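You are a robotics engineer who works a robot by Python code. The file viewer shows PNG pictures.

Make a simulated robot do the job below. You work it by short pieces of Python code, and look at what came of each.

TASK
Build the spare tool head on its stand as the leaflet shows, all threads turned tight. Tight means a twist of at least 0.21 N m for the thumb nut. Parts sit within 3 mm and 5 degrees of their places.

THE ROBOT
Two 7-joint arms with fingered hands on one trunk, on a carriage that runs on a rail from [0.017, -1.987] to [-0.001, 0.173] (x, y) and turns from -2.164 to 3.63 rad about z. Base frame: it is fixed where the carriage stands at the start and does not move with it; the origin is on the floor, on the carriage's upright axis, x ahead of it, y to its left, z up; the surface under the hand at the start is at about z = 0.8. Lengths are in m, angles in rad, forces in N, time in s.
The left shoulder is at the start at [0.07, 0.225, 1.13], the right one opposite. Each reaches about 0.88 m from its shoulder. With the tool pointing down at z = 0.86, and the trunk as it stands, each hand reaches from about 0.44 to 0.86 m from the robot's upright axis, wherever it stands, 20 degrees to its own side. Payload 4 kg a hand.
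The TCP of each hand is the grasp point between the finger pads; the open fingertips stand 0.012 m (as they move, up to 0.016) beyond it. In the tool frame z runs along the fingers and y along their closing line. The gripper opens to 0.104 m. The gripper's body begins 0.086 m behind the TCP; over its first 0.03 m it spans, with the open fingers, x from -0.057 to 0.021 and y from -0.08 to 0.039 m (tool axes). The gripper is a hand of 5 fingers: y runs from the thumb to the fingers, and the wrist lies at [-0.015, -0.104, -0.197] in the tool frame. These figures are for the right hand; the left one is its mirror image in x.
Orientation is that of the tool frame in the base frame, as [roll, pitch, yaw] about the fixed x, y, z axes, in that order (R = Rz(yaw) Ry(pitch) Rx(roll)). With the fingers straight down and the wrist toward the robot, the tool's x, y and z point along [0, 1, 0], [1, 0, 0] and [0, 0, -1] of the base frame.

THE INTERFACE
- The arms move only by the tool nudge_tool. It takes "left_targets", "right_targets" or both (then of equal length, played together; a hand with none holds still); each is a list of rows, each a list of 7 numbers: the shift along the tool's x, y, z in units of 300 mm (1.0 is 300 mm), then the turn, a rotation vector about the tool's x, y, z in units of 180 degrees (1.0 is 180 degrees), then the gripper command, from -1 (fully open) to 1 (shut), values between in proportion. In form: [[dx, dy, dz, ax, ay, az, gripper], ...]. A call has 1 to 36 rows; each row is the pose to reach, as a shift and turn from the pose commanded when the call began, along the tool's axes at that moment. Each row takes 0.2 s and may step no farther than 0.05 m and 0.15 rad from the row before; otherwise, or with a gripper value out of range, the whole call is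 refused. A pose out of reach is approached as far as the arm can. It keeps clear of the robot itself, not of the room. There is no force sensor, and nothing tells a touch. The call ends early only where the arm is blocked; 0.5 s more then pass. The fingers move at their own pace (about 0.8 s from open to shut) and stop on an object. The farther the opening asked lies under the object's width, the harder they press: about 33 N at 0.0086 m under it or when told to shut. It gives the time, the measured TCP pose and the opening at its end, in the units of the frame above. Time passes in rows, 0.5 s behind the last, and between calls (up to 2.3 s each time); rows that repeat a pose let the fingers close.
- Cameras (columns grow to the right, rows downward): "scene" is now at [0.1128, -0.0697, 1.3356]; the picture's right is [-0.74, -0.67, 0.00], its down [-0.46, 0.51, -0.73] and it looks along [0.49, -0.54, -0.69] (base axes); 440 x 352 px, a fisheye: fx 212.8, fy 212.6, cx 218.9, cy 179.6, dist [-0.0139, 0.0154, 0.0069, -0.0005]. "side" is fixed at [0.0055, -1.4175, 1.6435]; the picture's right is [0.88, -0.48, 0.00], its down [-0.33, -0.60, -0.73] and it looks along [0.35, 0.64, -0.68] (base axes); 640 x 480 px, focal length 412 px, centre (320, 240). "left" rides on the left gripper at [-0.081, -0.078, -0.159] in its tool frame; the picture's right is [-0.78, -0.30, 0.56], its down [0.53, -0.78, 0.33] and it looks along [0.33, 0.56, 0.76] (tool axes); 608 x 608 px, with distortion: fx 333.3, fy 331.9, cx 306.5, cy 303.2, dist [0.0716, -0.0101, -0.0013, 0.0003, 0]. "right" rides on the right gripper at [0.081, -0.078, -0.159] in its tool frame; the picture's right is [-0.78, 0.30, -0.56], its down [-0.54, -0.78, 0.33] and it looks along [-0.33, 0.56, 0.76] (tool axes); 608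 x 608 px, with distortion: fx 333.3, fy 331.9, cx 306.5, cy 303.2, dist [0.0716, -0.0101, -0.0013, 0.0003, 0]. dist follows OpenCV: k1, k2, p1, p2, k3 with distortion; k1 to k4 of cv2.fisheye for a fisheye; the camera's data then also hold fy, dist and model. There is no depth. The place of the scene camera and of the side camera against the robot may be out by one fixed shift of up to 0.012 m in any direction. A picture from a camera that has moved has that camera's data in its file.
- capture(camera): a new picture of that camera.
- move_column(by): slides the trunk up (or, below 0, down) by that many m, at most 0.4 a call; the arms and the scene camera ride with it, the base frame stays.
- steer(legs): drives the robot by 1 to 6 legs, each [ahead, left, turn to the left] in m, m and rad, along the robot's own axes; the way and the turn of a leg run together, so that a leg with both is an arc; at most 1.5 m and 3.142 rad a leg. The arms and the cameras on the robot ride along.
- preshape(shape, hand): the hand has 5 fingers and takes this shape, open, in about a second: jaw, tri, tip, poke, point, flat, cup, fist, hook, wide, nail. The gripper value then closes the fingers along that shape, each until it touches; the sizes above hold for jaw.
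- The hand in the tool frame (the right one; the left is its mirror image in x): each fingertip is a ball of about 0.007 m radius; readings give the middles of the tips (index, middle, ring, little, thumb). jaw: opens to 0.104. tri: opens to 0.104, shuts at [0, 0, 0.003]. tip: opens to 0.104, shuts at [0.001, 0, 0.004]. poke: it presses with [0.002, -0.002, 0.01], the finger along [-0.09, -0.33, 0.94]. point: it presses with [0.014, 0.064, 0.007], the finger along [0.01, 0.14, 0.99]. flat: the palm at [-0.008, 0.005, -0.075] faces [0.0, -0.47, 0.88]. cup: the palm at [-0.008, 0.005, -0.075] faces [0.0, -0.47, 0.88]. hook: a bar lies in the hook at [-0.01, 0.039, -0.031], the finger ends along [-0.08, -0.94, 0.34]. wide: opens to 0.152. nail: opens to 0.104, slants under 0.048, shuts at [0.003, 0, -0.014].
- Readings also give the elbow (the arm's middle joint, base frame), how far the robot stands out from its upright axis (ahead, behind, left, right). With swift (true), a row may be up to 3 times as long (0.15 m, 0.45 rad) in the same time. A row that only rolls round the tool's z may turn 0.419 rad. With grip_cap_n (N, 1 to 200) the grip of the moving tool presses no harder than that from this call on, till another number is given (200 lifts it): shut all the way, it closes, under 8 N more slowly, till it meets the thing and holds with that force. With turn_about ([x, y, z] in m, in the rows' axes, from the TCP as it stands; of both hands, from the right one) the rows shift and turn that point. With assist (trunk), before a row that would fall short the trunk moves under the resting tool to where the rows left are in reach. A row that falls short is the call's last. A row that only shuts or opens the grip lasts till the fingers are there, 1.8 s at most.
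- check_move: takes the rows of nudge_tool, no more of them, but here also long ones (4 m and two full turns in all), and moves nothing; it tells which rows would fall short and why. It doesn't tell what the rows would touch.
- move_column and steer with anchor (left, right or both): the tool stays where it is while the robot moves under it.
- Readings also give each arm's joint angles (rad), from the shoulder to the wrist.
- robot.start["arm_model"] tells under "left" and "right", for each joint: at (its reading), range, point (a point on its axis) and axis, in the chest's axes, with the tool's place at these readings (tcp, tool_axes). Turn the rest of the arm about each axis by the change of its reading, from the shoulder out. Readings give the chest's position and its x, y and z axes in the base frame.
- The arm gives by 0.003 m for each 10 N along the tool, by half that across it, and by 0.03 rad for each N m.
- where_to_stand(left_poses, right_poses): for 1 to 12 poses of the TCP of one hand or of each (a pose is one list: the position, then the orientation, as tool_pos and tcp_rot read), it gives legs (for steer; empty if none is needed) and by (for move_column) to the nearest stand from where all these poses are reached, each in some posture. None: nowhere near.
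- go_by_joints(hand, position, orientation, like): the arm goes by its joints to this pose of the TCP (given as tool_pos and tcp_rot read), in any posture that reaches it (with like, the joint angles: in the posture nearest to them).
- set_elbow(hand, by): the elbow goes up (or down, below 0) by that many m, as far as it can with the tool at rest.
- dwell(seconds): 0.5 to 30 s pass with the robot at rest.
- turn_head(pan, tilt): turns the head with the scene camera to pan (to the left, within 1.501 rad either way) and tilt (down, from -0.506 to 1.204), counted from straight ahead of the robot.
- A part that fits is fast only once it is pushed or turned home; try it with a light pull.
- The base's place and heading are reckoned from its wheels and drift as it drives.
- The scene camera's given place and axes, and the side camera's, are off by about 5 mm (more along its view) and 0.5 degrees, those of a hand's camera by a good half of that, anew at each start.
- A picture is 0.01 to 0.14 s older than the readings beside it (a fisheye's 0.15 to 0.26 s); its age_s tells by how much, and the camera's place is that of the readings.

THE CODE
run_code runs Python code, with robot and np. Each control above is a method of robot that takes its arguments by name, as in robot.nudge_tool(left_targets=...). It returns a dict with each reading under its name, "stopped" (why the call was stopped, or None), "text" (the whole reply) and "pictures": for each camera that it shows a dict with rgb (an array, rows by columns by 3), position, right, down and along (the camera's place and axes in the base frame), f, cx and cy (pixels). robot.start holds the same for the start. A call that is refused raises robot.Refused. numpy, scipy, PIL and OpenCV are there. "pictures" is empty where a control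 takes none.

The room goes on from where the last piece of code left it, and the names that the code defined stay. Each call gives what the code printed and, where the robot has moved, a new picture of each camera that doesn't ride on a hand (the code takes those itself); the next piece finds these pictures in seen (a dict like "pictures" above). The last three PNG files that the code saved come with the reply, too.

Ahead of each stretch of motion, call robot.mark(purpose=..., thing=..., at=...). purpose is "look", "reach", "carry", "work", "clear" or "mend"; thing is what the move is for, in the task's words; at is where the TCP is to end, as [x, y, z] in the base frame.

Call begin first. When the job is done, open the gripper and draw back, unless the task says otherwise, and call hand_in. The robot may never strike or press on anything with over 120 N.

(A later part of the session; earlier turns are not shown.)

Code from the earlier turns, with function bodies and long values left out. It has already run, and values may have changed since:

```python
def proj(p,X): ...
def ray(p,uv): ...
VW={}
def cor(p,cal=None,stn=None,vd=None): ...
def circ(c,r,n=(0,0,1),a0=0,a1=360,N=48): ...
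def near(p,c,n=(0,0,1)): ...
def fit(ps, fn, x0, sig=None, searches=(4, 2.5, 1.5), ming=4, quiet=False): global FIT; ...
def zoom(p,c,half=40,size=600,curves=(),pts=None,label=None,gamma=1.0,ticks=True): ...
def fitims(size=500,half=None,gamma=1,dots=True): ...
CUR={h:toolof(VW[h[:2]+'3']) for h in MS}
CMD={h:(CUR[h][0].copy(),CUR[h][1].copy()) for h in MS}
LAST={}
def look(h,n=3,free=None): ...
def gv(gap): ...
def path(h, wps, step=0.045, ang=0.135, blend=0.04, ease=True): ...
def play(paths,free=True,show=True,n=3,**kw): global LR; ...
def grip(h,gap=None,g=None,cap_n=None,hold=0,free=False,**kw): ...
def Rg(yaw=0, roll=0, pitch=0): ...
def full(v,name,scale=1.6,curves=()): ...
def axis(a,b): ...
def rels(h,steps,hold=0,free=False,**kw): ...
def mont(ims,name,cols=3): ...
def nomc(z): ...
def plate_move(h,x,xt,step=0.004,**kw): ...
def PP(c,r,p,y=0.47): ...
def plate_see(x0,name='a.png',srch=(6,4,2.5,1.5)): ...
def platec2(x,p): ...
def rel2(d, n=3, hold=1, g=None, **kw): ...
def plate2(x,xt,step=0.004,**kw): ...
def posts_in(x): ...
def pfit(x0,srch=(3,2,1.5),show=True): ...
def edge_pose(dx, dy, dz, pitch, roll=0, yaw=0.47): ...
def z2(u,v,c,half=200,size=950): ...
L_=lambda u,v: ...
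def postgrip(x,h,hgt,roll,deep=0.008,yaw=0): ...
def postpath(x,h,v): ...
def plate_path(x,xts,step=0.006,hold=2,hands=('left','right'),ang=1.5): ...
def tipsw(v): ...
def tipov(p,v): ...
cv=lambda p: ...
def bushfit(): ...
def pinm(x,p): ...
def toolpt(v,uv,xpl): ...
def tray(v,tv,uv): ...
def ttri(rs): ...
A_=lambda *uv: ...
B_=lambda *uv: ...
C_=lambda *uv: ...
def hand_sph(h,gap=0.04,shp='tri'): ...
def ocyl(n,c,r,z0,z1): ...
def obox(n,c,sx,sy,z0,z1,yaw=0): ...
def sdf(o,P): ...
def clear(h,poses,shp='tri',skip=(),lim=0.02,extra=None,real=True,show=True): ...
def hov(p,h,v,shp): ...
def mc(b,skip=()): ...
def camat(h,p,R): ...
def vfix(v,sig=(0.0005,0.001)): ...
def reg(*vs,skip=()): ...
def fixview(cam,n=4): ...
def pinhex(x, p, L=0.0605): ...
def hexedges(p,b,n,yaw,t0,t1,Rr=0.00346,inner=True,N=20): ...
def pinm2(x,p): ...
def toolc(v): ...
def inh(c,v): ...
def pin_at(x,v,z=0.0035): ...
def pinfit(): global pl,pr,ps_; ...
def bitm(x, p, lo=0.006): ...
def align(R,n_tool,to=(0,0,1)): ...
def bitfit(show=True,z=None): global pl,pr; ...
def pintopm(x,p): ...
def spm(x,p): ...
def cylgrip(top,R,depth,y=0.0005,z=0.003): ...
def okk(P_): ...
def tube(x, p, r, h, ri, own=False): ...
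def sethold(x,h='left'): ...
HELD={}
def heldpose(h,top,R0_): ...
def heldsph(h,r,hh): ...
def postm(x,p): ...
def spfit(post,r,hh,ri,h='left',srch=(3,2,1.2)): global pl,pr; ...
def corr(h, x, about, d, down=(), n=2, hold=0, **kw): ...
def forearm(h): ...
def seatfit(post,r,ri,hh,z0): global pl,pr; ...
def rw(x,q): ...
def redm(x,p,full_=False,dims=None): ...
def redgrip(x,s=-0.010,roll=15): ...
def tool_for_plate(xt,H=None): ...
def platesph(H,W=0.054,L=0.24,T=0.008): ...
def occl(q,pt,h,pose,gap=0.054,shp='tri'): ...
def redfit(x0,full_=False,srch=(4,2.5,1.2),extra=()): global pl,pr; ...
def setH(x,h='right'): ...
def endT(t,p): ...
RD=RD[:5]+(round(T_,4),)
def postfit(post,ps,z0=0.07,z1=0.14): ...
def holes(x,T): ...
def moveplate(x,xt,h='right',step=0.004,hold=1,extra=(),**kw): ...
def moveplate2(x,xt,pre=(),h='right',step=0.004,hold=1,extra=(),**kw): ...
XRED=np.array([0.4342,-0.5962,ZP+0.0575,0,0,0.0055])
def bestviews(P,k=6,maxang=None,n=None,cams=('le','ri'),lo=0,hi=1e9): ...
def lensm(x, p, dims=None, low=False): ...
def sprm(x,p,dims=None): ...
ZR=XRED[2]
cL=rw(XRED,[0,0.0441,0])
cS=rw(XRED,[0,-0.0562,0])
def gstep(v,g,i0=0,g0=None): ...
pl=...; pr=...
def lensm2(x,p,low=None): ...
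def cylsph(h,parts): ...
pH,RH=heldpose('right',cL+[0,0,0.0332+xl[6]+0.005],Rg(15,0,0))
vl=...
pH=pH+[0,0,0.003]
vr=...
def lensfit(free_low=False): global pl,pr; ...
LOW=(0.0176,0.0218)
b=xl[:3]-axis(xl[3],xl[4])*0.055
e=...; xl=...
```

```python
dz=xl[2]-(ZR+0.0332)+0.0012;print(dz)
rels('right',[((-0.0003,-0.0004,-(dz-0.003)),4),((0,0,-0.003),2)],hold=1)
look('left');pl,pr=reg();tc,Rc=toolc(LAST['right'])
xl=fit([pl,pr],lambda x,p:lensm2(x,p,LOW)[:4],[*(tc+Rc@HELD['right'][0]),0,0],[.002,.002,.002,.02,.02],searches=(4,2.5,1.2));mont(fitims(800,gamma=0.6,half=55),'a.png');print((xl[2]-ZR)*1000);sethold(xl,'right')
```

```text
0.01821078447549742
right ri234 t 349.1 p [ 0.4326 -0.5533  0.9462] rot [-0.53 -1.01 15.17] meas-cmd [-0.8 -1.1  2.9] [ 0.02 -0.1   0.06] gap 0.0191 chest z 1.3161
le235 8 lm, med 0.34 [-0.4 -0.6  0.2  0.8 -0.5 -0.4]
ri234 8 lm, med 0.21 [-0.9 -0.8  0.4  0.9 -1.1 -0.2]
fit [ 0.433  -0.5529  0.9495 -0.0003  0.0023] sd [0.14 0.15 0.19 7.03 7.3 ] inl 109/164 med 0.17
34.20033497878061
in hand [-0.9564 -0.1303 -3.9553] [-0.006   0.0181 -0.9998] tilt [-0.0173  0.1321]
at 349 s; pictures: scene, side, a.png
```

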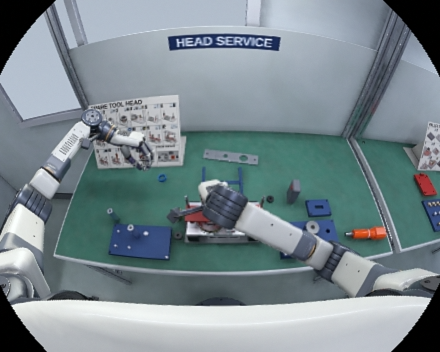

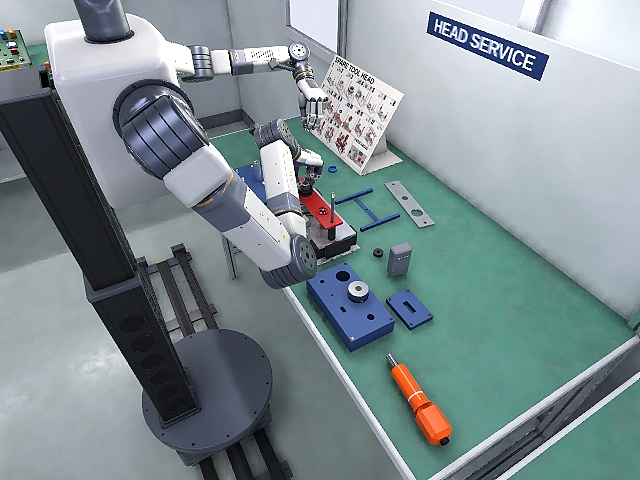

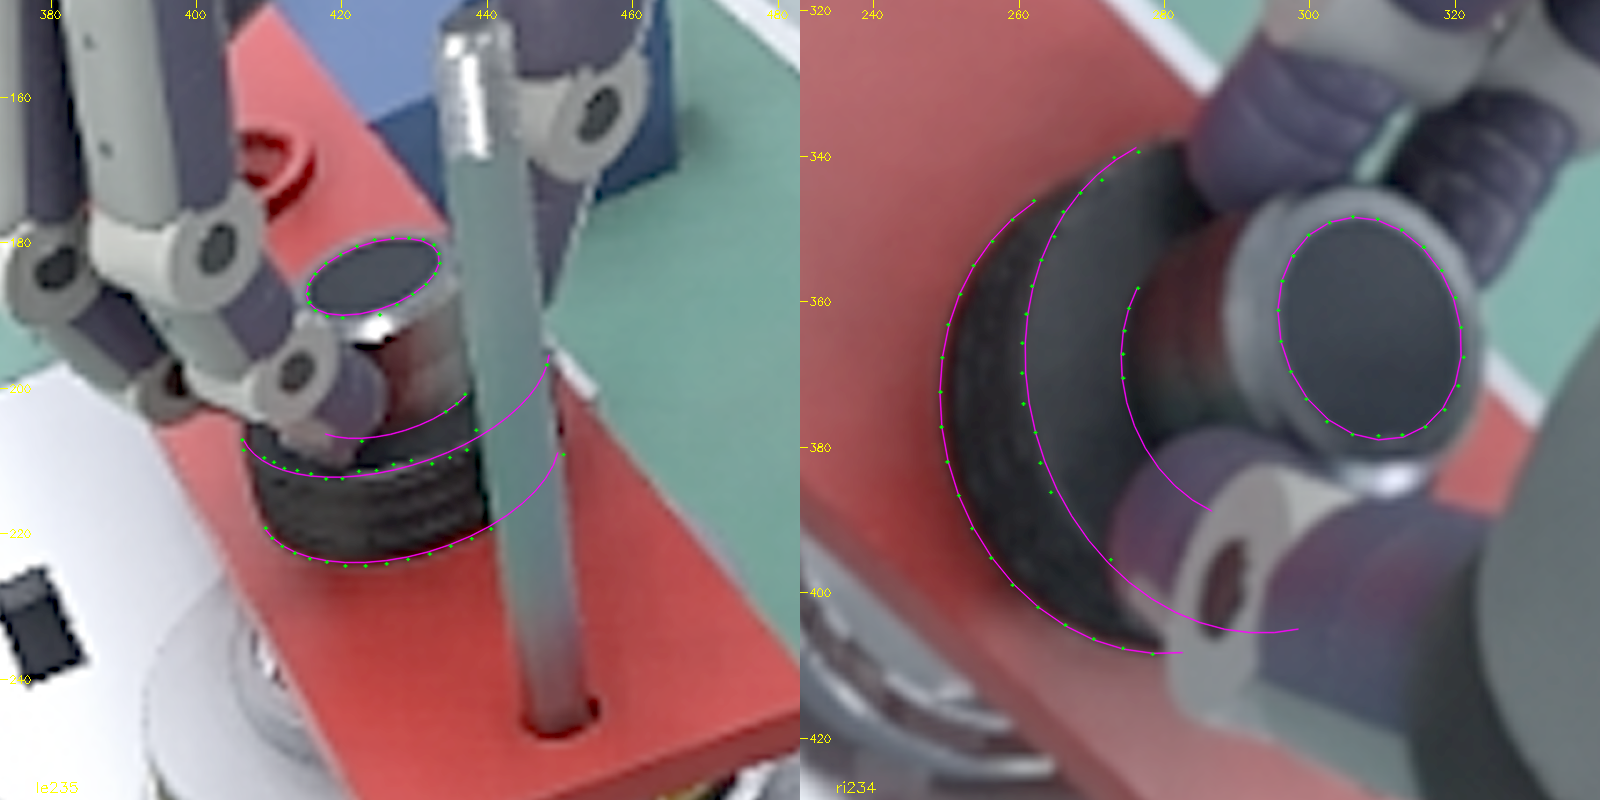

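```python
robot.mark(purpose="clear",thing="lens",at=[0.58,-0.85,1.0])
x_before=xl.copy();plb=pl
grip('right',0.042)
look('left');pl,pr=reg()
xl=fit([pl,pr],lambda x,p:lensm2(x,p,LOW)[:4],x_before,[.002,.002,.002,.02,.02],searches=(4,2.5,1.2));ims=fitims(600,gamma=0.6,half=55);print((xl[2]-ZR)*1000)
xr=fit([pl,pr],lambda x,p:redm(x,p,True,dims=RD)[:8][:5]+redm(x,p,True,dims=RD)[6:8],XRED,[.002]*3+[.01]*3,searches=(3,2,1.2),ming=6);print((xl[2]-rw(xr,[0,0.0441,0])[2])*1000,(xl[:3]-rw(xr,[0,0.0441,0]))*1000);ims+=fitims(600)
ims+=[zoom(q,cL+[0,0,0.012],32,600,gamma=0.6) for q in (plb,pl)]
mont(ims,'a.png',2)
```

```text
right ri236 t 350.6 p [ 0.4328 -0.5532  0.9441] rot [-0.53 -0.85 15.18] meas-cmd [-0.6 -1.   0.8] [-0.02  0.06  0.07] gap 0.0427 chest z 1.3162
 tips [[0.0087, 0.0284, 0.0042], [-0.0078, 0.028, 0.0046], [-0.0255, -0.0072, -0.0563], [-0.0366, -0.0076, -0.062], [0.0, -0.0287, 0.0029]]
le237 8 lm, med 0.36 [-0.6 -0.7  0.2  0.7 -0.4 -0.9]
ri236 9 lm, med 0.22 [-1.1 -0.5  0.6  0.8 -0.4  0.1]
fit [ 0.4331 -0.5529  0.9495  0.0028  0.0002] sd [0.13 0.16 0.19 7.64 7.77] inl 116/164 med 0.18
34.19445398838028
fit [ 0.4339 -0.5962  0.9153 -0.0028  0.001   0.0067] sd [0.08 0.12 0.13 1.15 5.28 0.95] inl 154/240 med 0.16
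34.26652963640275 [-0.525  -0.7738 34.2665]
at 351 s; pictures: scene, side, a.png
```

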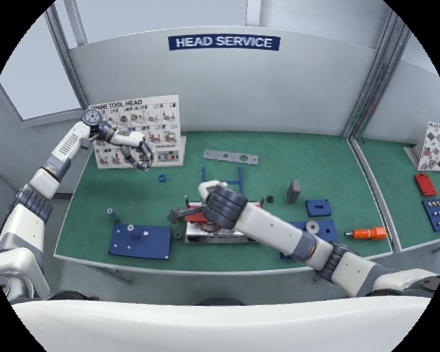

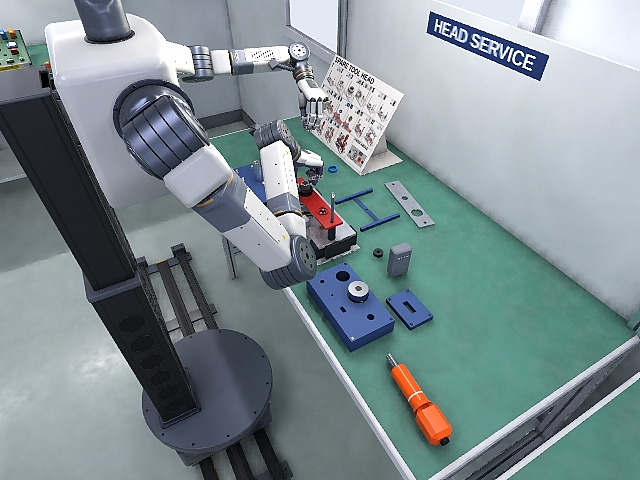

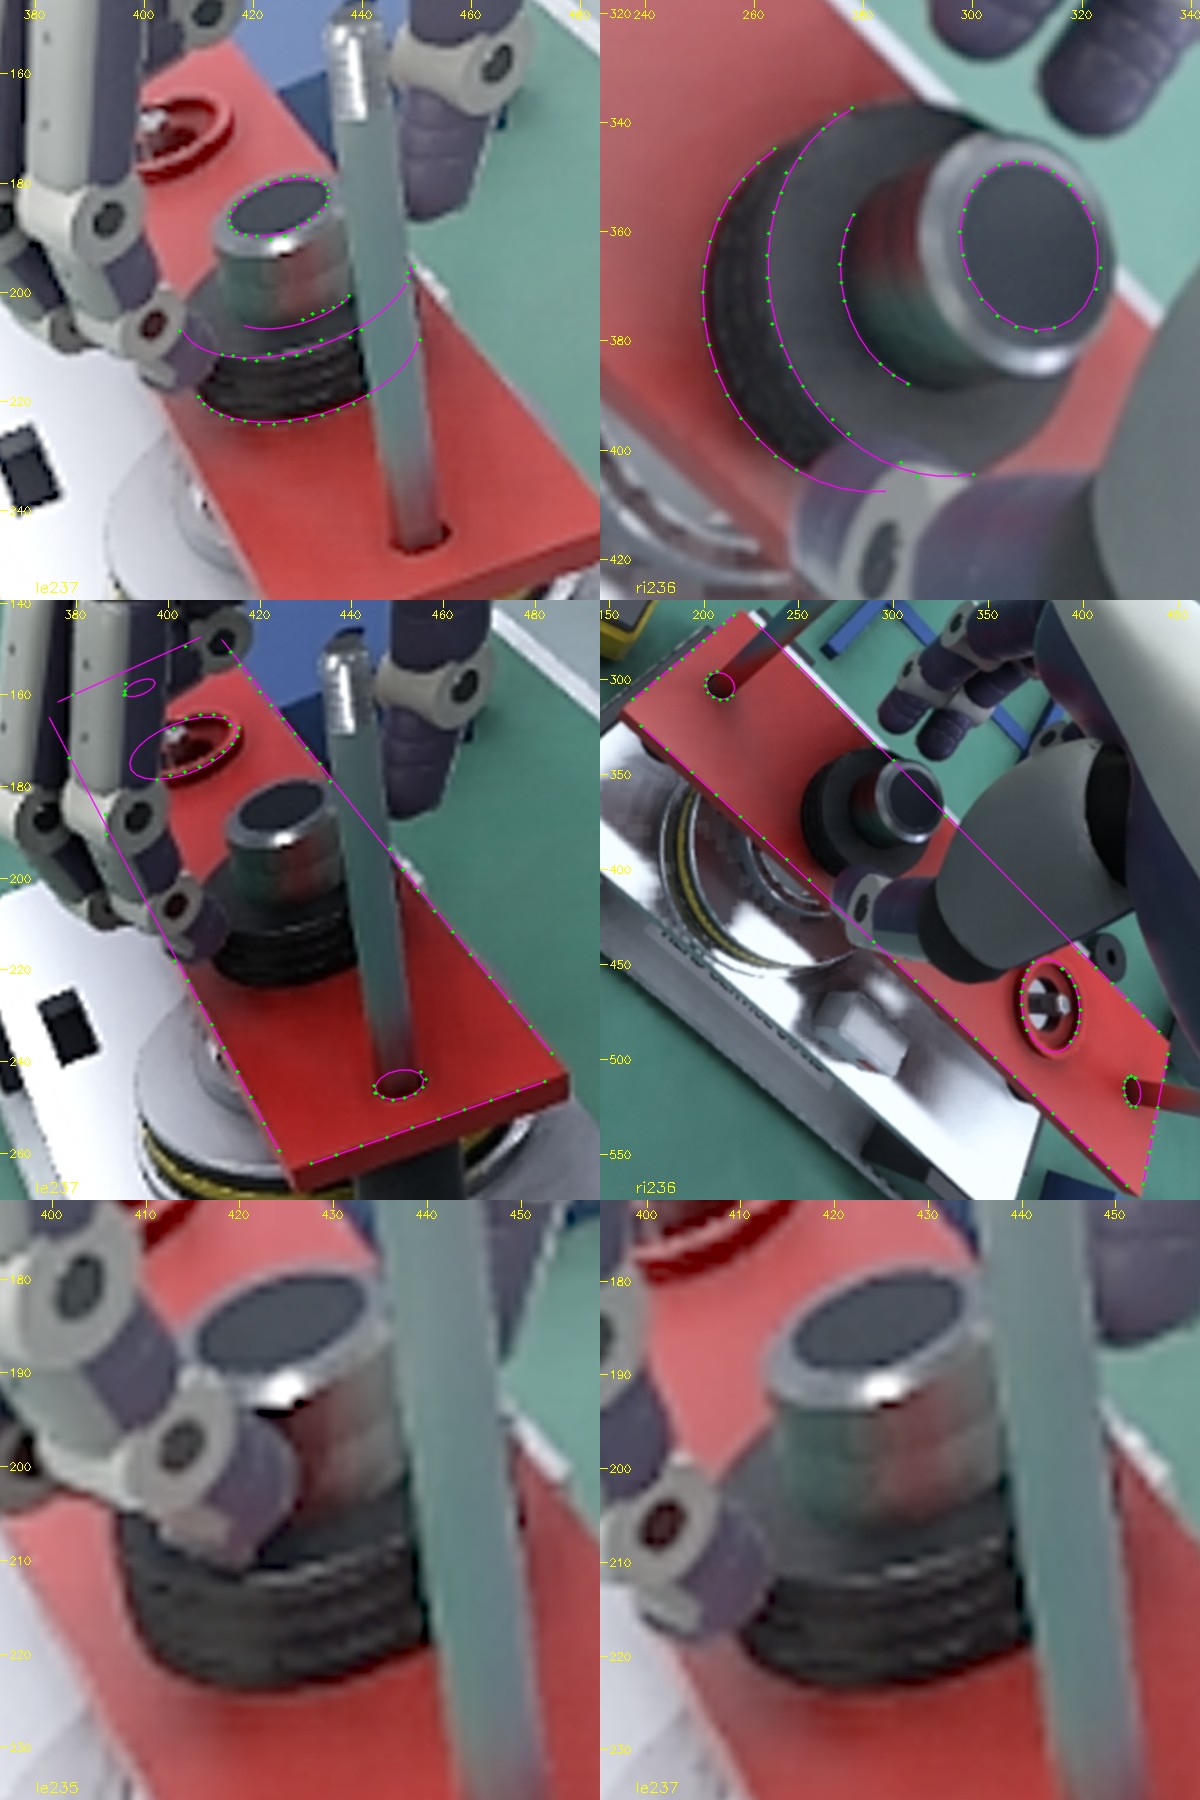

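```python
LTF=xl[:3].copy()
ocyl('lens',LTF,0.0211,ZR,LTF[2]-0.0179);ocyl('stub',LTF,0.0124,ZR,LTF[2])
# seat radii from the right picture
ys=fit([pr,cor('ri222')],lambda y,p:[circ(np.r_[y[:2],ZR+y[2]],y[3],N=30,a0=near(p,cS,np.array([0,0,1.]))+100,a1=near(p,cS,np.array([0,0,1.]))+260),circ(np.r_[y[:2],ZR+y[2]],y[4],N=30),circ(np.r_[y[:2],ZR],y[3],N=30,a0=near(p,cS,np.array([0,0,1.]))-80,a1=near(p,cS,np.array([0,0,1.]))+80)],[*cS[:2],0.003,0.0158,0.0132],[.001,.001,.002,.002,.002],searches=(1.5,1.2));mont(fitims(700),'a.png')
def hands_gap(vr,vl,gr=0.04,gl_=0.03):
    N=max(len(vr),len(vl));o=[]
    for i in range(N):
        A=[]
        for h,v,g in (('right',vr,gr),('left',vl,gl_)):
            p,R=v[min(i,len(v)-1)][:2];C=hand_sph(h,g,'tri');A.append((p+C[:,:3]@R.T,C[:,3]))
        D=np.linalg.norm(A[0][0][:,None]-A[1][0][None],axis=2)-A[0][1][:,None]-A[1][1][None];o.append(D.min())
    print('hands gap %.0f mm at row %d'%(min(o)*1000,int(np.argmin(o))))
OBSR=(np.array([0.58,-0.85,1.0]),Rg(100,0,20))
p0=CUR['right'][0]
vr=path('right',[(p0+[0,0,0.05],None,None),(np.array([0.52,-0.63,1.06]),Rg(45,0,8),None),(OBSR[0],OBSR[1],None)],blend=0.05)
pH,RH=heldpose('left',cS+[0,0,0.024+0.0145],Rg(-28,-4,0));print(pH)
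vl=path('left',[(np.array([0.53,-0.50,1.06]),Rg(-55,-8,8),None),(pH+[0.02,0.03,0.085],RH,None),(pH+[0,0,0.025],RH,None,0.03),(pH,RH,None,0.015)],blend=0.05,step=0.04)
vl=[(CMD['left'][0],CMD['left'][1],1.0)]*4+vl
clear('right',vr,real=False,lim=0.03);clear('left',[(p,R,gv(0.02)) for p,R,g in vl],real=False,extra=cylsph('left',[(0.012,0,0.024)]),lim=0.03);hands_gap(vr,vl);okk({'right':vr,'left':vl});print(len(vr),len(vl))
```

```text
fit [ 0.4344 -0.6521  0.0026  0.0155  0.013 ] sd [0.14 0.11 0.16 0.12 0.16] inl 95/180 med 0.27
[ 0.4348 -0.6512  0.9484]
right clear: {'stub': (np.float64(12.0), 'thumb', 0), 'lens': (np.float64(22.6), 'thumb', 0)}
left clear: {'pin': (np.float64(7.0), 'held', 16), 'seat': (np.float64(11.4), 'held', 16), 'red': (np.float64(14.4), 'held', 16), 'postR': (np.float64(21.6), 'index', 16)}
hands gap 138 mm at row 9
every row is in reach
14 17
at 351 s; pictures: scene, side, a.png
```

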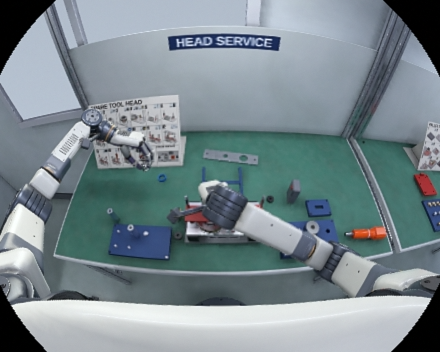

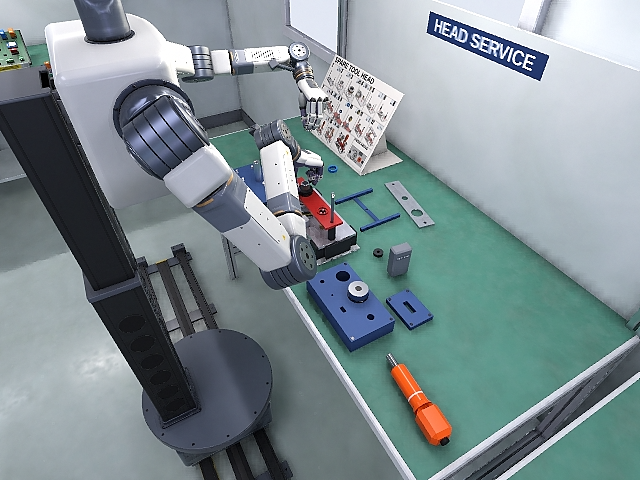

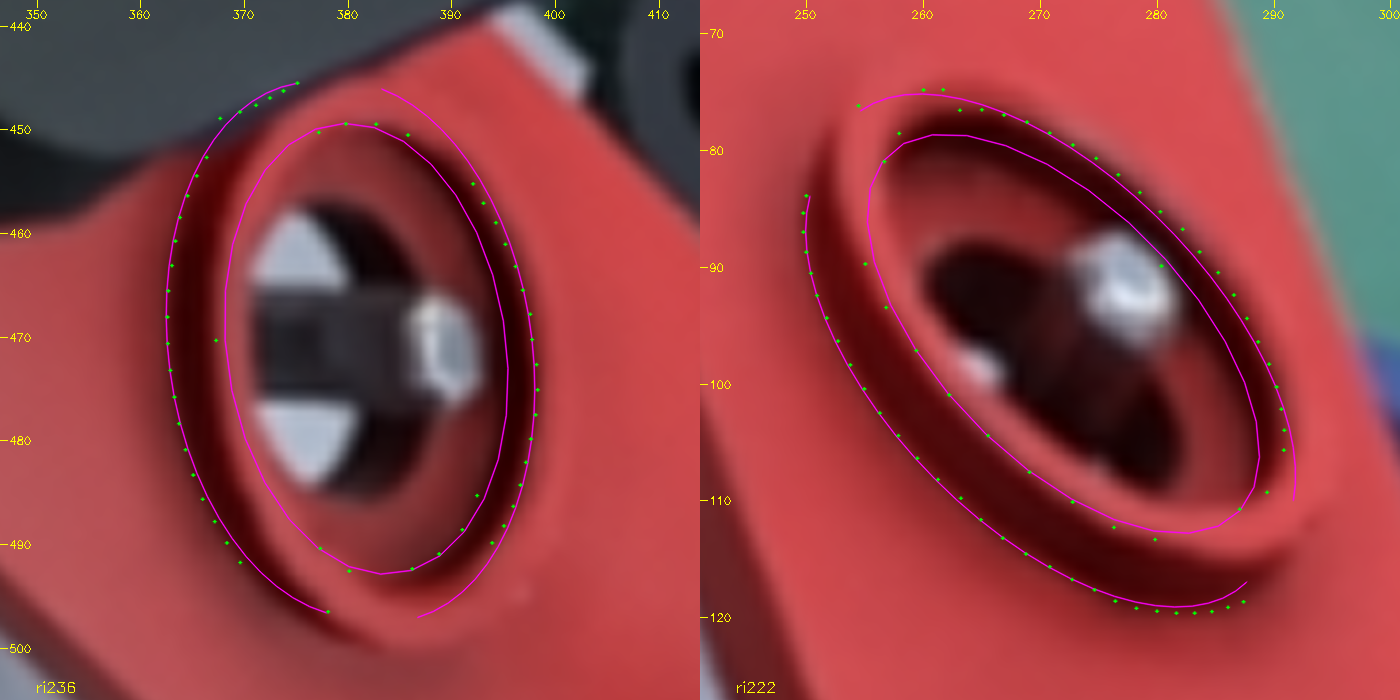

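```python
robot.mark(purpose="carry",thing="spring",at=[float(a) for a in pH-[0,0,0.014]])
play({'right':vr,'left':vl})
def sprfit(srch=(3,2,1.2)):
    global pl,pr
    look('right');pl,pr=reg();tc,Rc=toolc(LAST['left']);c,n=HELD['left'];n=Rc@n
    x=fit([pl,pr],lambda x,p:sprm(x,p,(0.012,0.024)),[*(tc+Rc@c),n[0]/n[2],n[1]/n[2]],[.002,.002,.002,.02,.02],searches=srch);ims=[zoom(p,x[:3]-[0,0,0.018],45 if p is pl else 30,800,sprm(x,p,(0.012,0.024))+[(circ(cS+[0,0,0.004],0.013,N=30),1)],gamma=0.8) for p in (pl,pr)]
    b=x[:3]-axis(x[3],x[4])*0.024;e=b-cS;print('bottom-seat floor',e*1000,'tilt',np.degrees(x[3:5]));mont(ims,'a.png',2);return x,e
xs,e=sprfit();full(pr,'b.png',1.5)
```

```text
right ri238 t 354.4 p [ 0.5798 -0.8497  1.0003] rot [ -0.39 -20.04  99.66] meas-cmd [ 0.7  0.5 -0.1] [-0.11  0.01 -0.33] gap 0.0427 chest z 1.3158
left le239 t 354.4 p [ 0.4363 -0.6512  0.9471] rot [ -0.2   -0.81 -28.13] meas-cmd [-0.2  1.   0.8] [ 0.07 -0.27 -0.12] gap 0.0145 chest z 1.3158
le239 8 lm, med 0.20 [ 0.4  0.6 -0.3 -0.8  0.5  0.3]
ri240 7 lm, med 0.31 [ 0.7 -0.5  0.3  0.5  1.   0.3]
fit [ 0.4344 -0.652   0.9524 -0.0136  0.0139] sd [ 0.32  0.2   0.27 16.92 12.59] inl 59/144 med 0.38
bottom-seat floor [ 0.2345  0.071  13.1296] tilt [-0.7776  0.7943]
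at 354 s; pictures: scene, side, a.png, b.png
```

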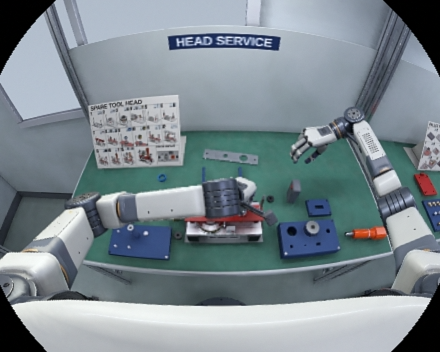

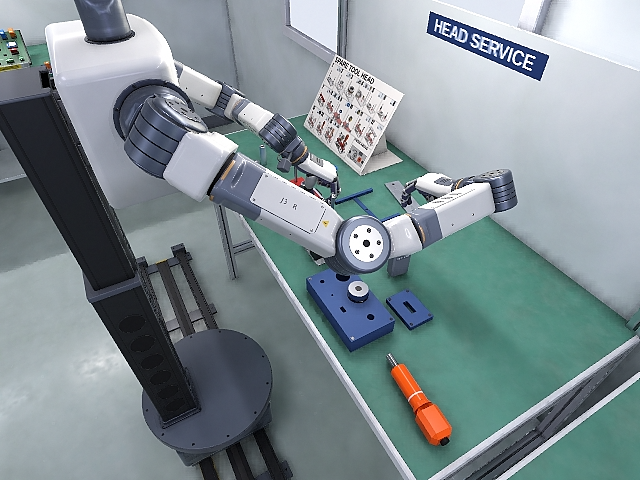

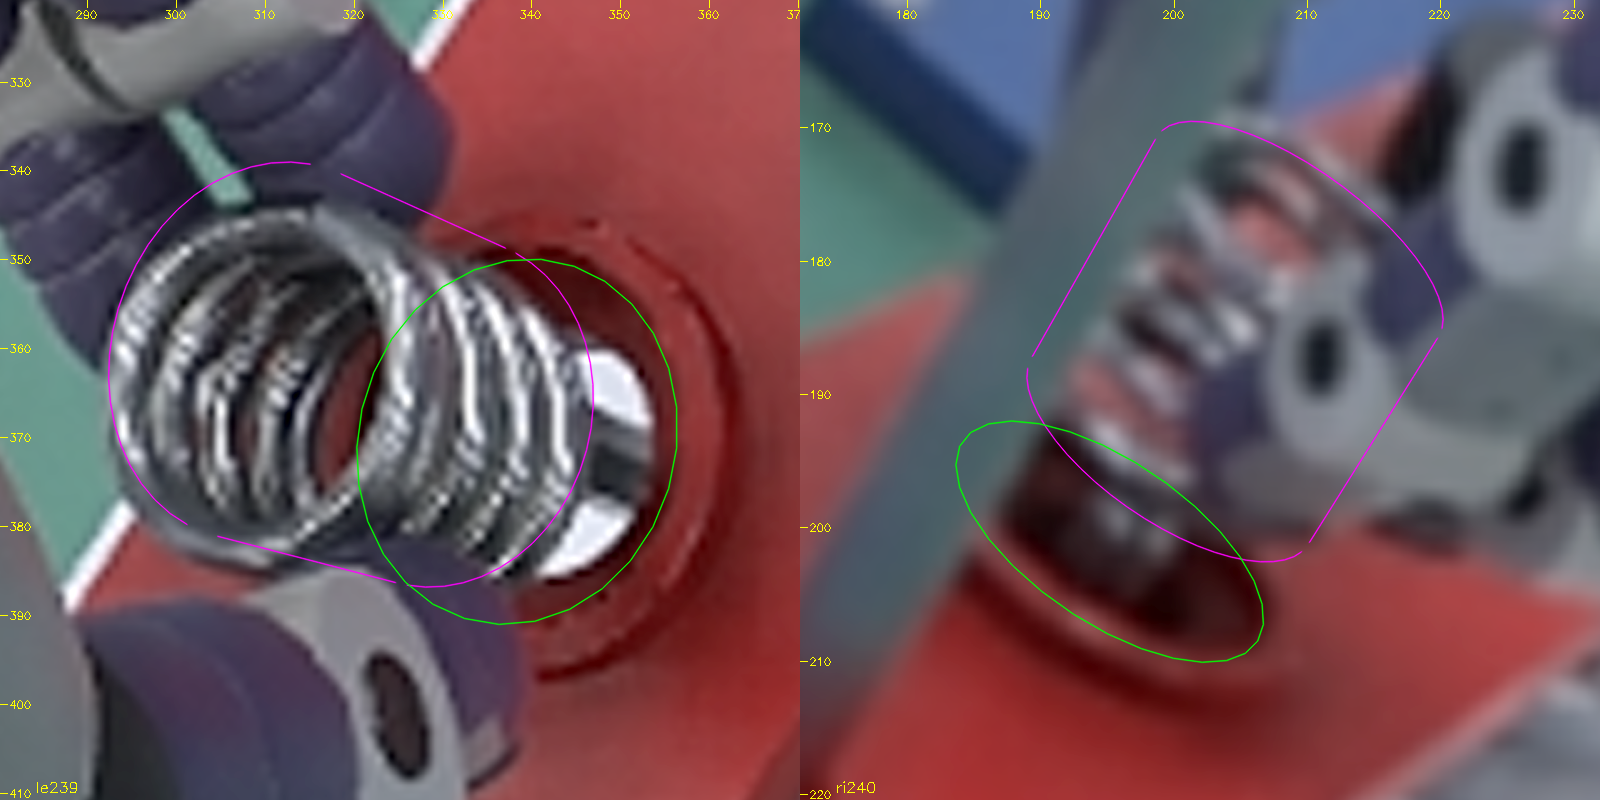

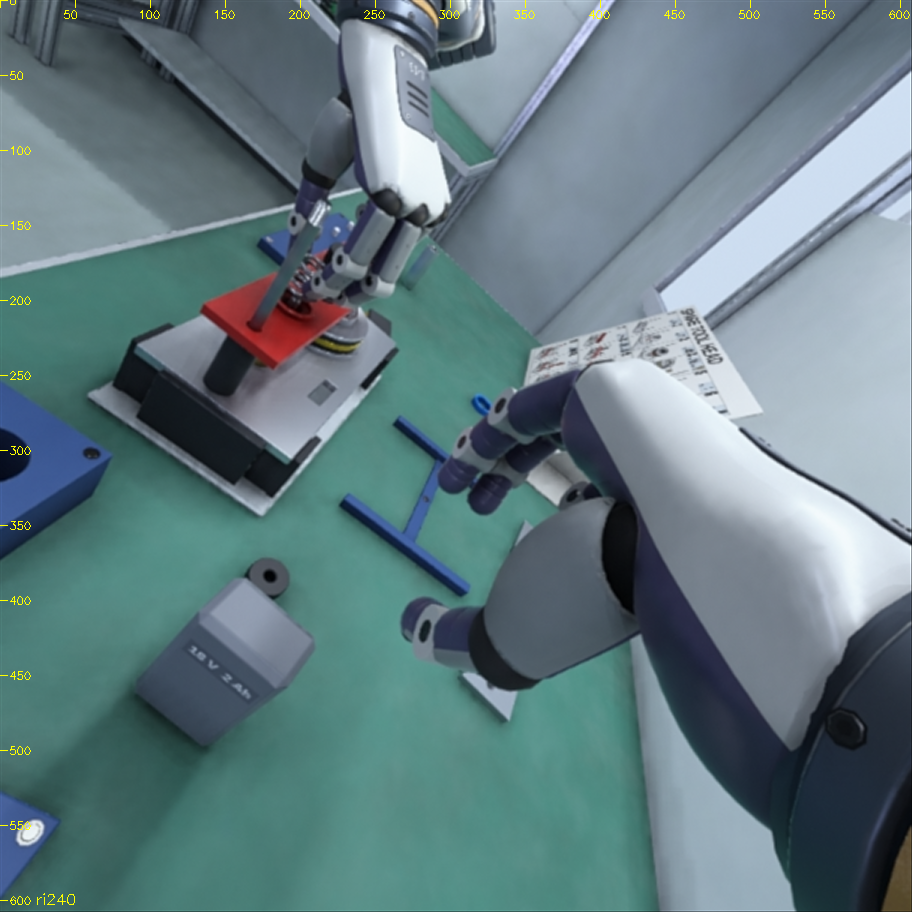

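```python
mont([zoom(VW[v],[320,364],36,640,gamma=0.8) for v in ('le225','le228',LAST['left'])],'a.png',3)
```

```text
at 354 s; pictures: a.png
```

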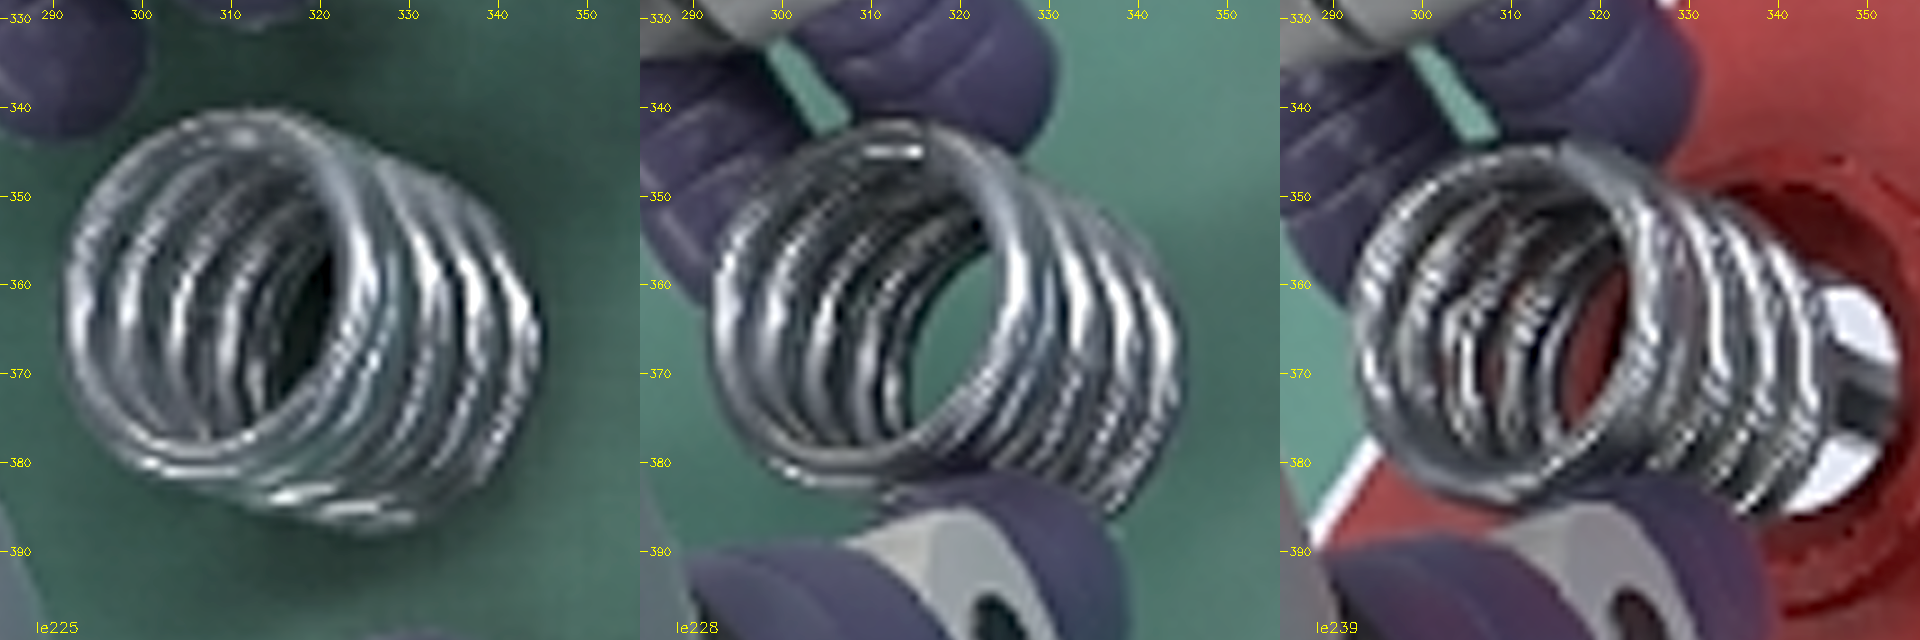

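```python
def shifted(h,vref,vnow,c_tool,duv):
    tc,Rc=toolc(vref);u=proj(cor(vref),tc+Rc@c_tool)+np.array(duv);tc2,Rc2=toolc(vnow);p=cor(vnow);d=ray(p,u);n=Rc2[:,2];t=((tc2+Rc2@c_tool-p['position'])@n)/(d@n);return p['position']+d*t
c0=np.array([-0.73,-0.05,-5.59])/1000
top=shifted('left','le225',LAST['left'],c0,(0.8,3.5));bot=shifted('left','le225',LAST['left'],c0+[0,0,0.024],(0.5,3.0));print((top-cS)*1000,(bot-cS)*1000)
n=(top-bot)/np.linalg.norm(top-bot);xs=np.r_[top,n[0]/n[2],n[1]/n[2]]
a=near(pl,cS,np.array([0,0,1.]))
ys=fit([pl],lambda y,p:[circ(np.r_[y[:2],ZR],0.0155,N=30,a0=a-70,a1=a+70),circ(np.r_[y[:2],ZR+0.004],0.0155,N=30,a0=a-70,a1=a+70)],cS[:2],[.001,.001],searches=(1.5,1.0));print((ys-cS[:2])*1000)
mont([zoom(p,top-[0,0,0.018],45 if p is pl else 30,800,sprm(xs,p,(0.012,0.024))+[(circ(np.r_[ys,ZR+0.004],0.013,N=30),1)],gamma=0.8) for p in (pl,pr)]+fitims(800),'a.png',2)
```

```text
[-1.1748  2.1717 37.0769] [-0.6392  1.977  13.0819]
fit [ 0.4338 -0.6529] sd [0.16 0.18] inl 41/60 med 0.18
[-0.744  -0.5236]
at 354 s; pictures: a.png
```

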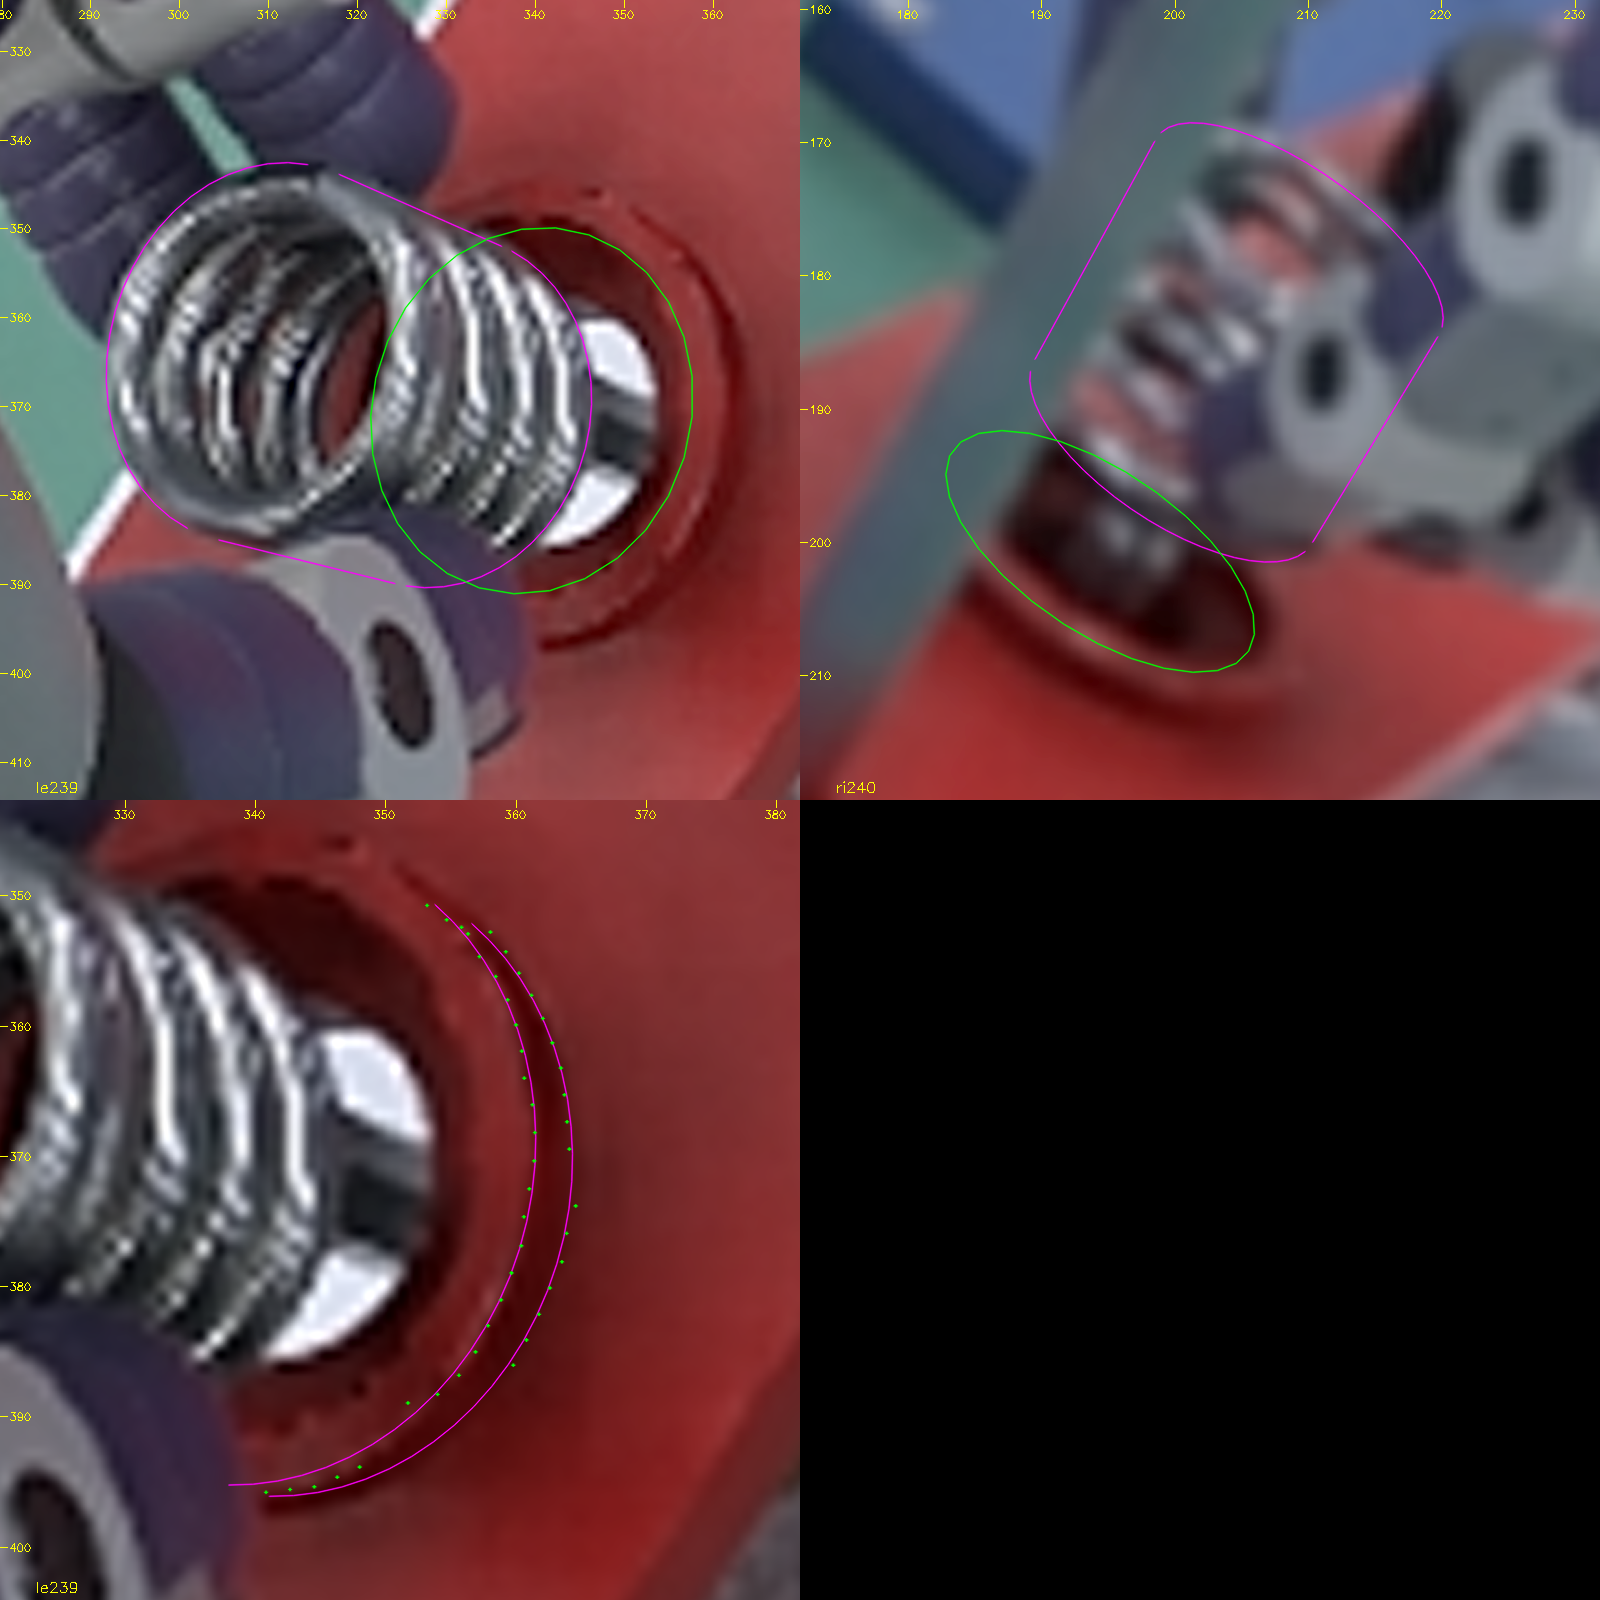

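```python
sethold(xs,'left')
rels('left',[((0.0002,-0.0021,-0.003),2),((0,0,-0.008),3)],hold=1)
look('right');pl,pr=reg();tc,Rc=toolc(LAST['left']);c,n=HELD['left'];n=Rc@n;xs=np.r_[tc+Rc@c,n[0]/n[2],n[1]/n[2]];print((xs[:3]-n*0.024-cS)*1000)
mont([zoom(p,xs[:3]-[0,0,0.014],38 if p is pl else 28,800,sprm(xs,p,(0.012,0.024))+[(circ(cS+[0,0,0.004],0.013,N=30),1)],gamma=0.8) for p in (pl,pr)]+[zoom(p,xs[:3]-[0,0,0.014],38 if p is pl else 28,800,gamma=0.7) for p in (pl,pr)],'a.png',2)
```

```text
in hand [-0.4876 -2.1606 -5.59  ] [-0.0068 -0.0103 -0.9999] tilt [-1.2788  0.4651]
left le241 t 355.7 p [ 0.4382 -0.6532  0.9372] rot [ -0.19  -0.81 -28.12] meas-cmd [1.5 1.1 1.9] [ 0.08 -0.27 -0.1 ] gap 0.0144 chest z 1.3158
le241 8 lm, med 0.28 [ 0.1 -0.6 -0.7  1.2  0.1 -0.4]
ri242 7 lm, med 0.32 [ 0.6 -0.5  0.2  0.5  0.9  0.3]
[ 1.9419 -1.183   4.132 ]
at 356 s; pictures: scene, side, a.png
```

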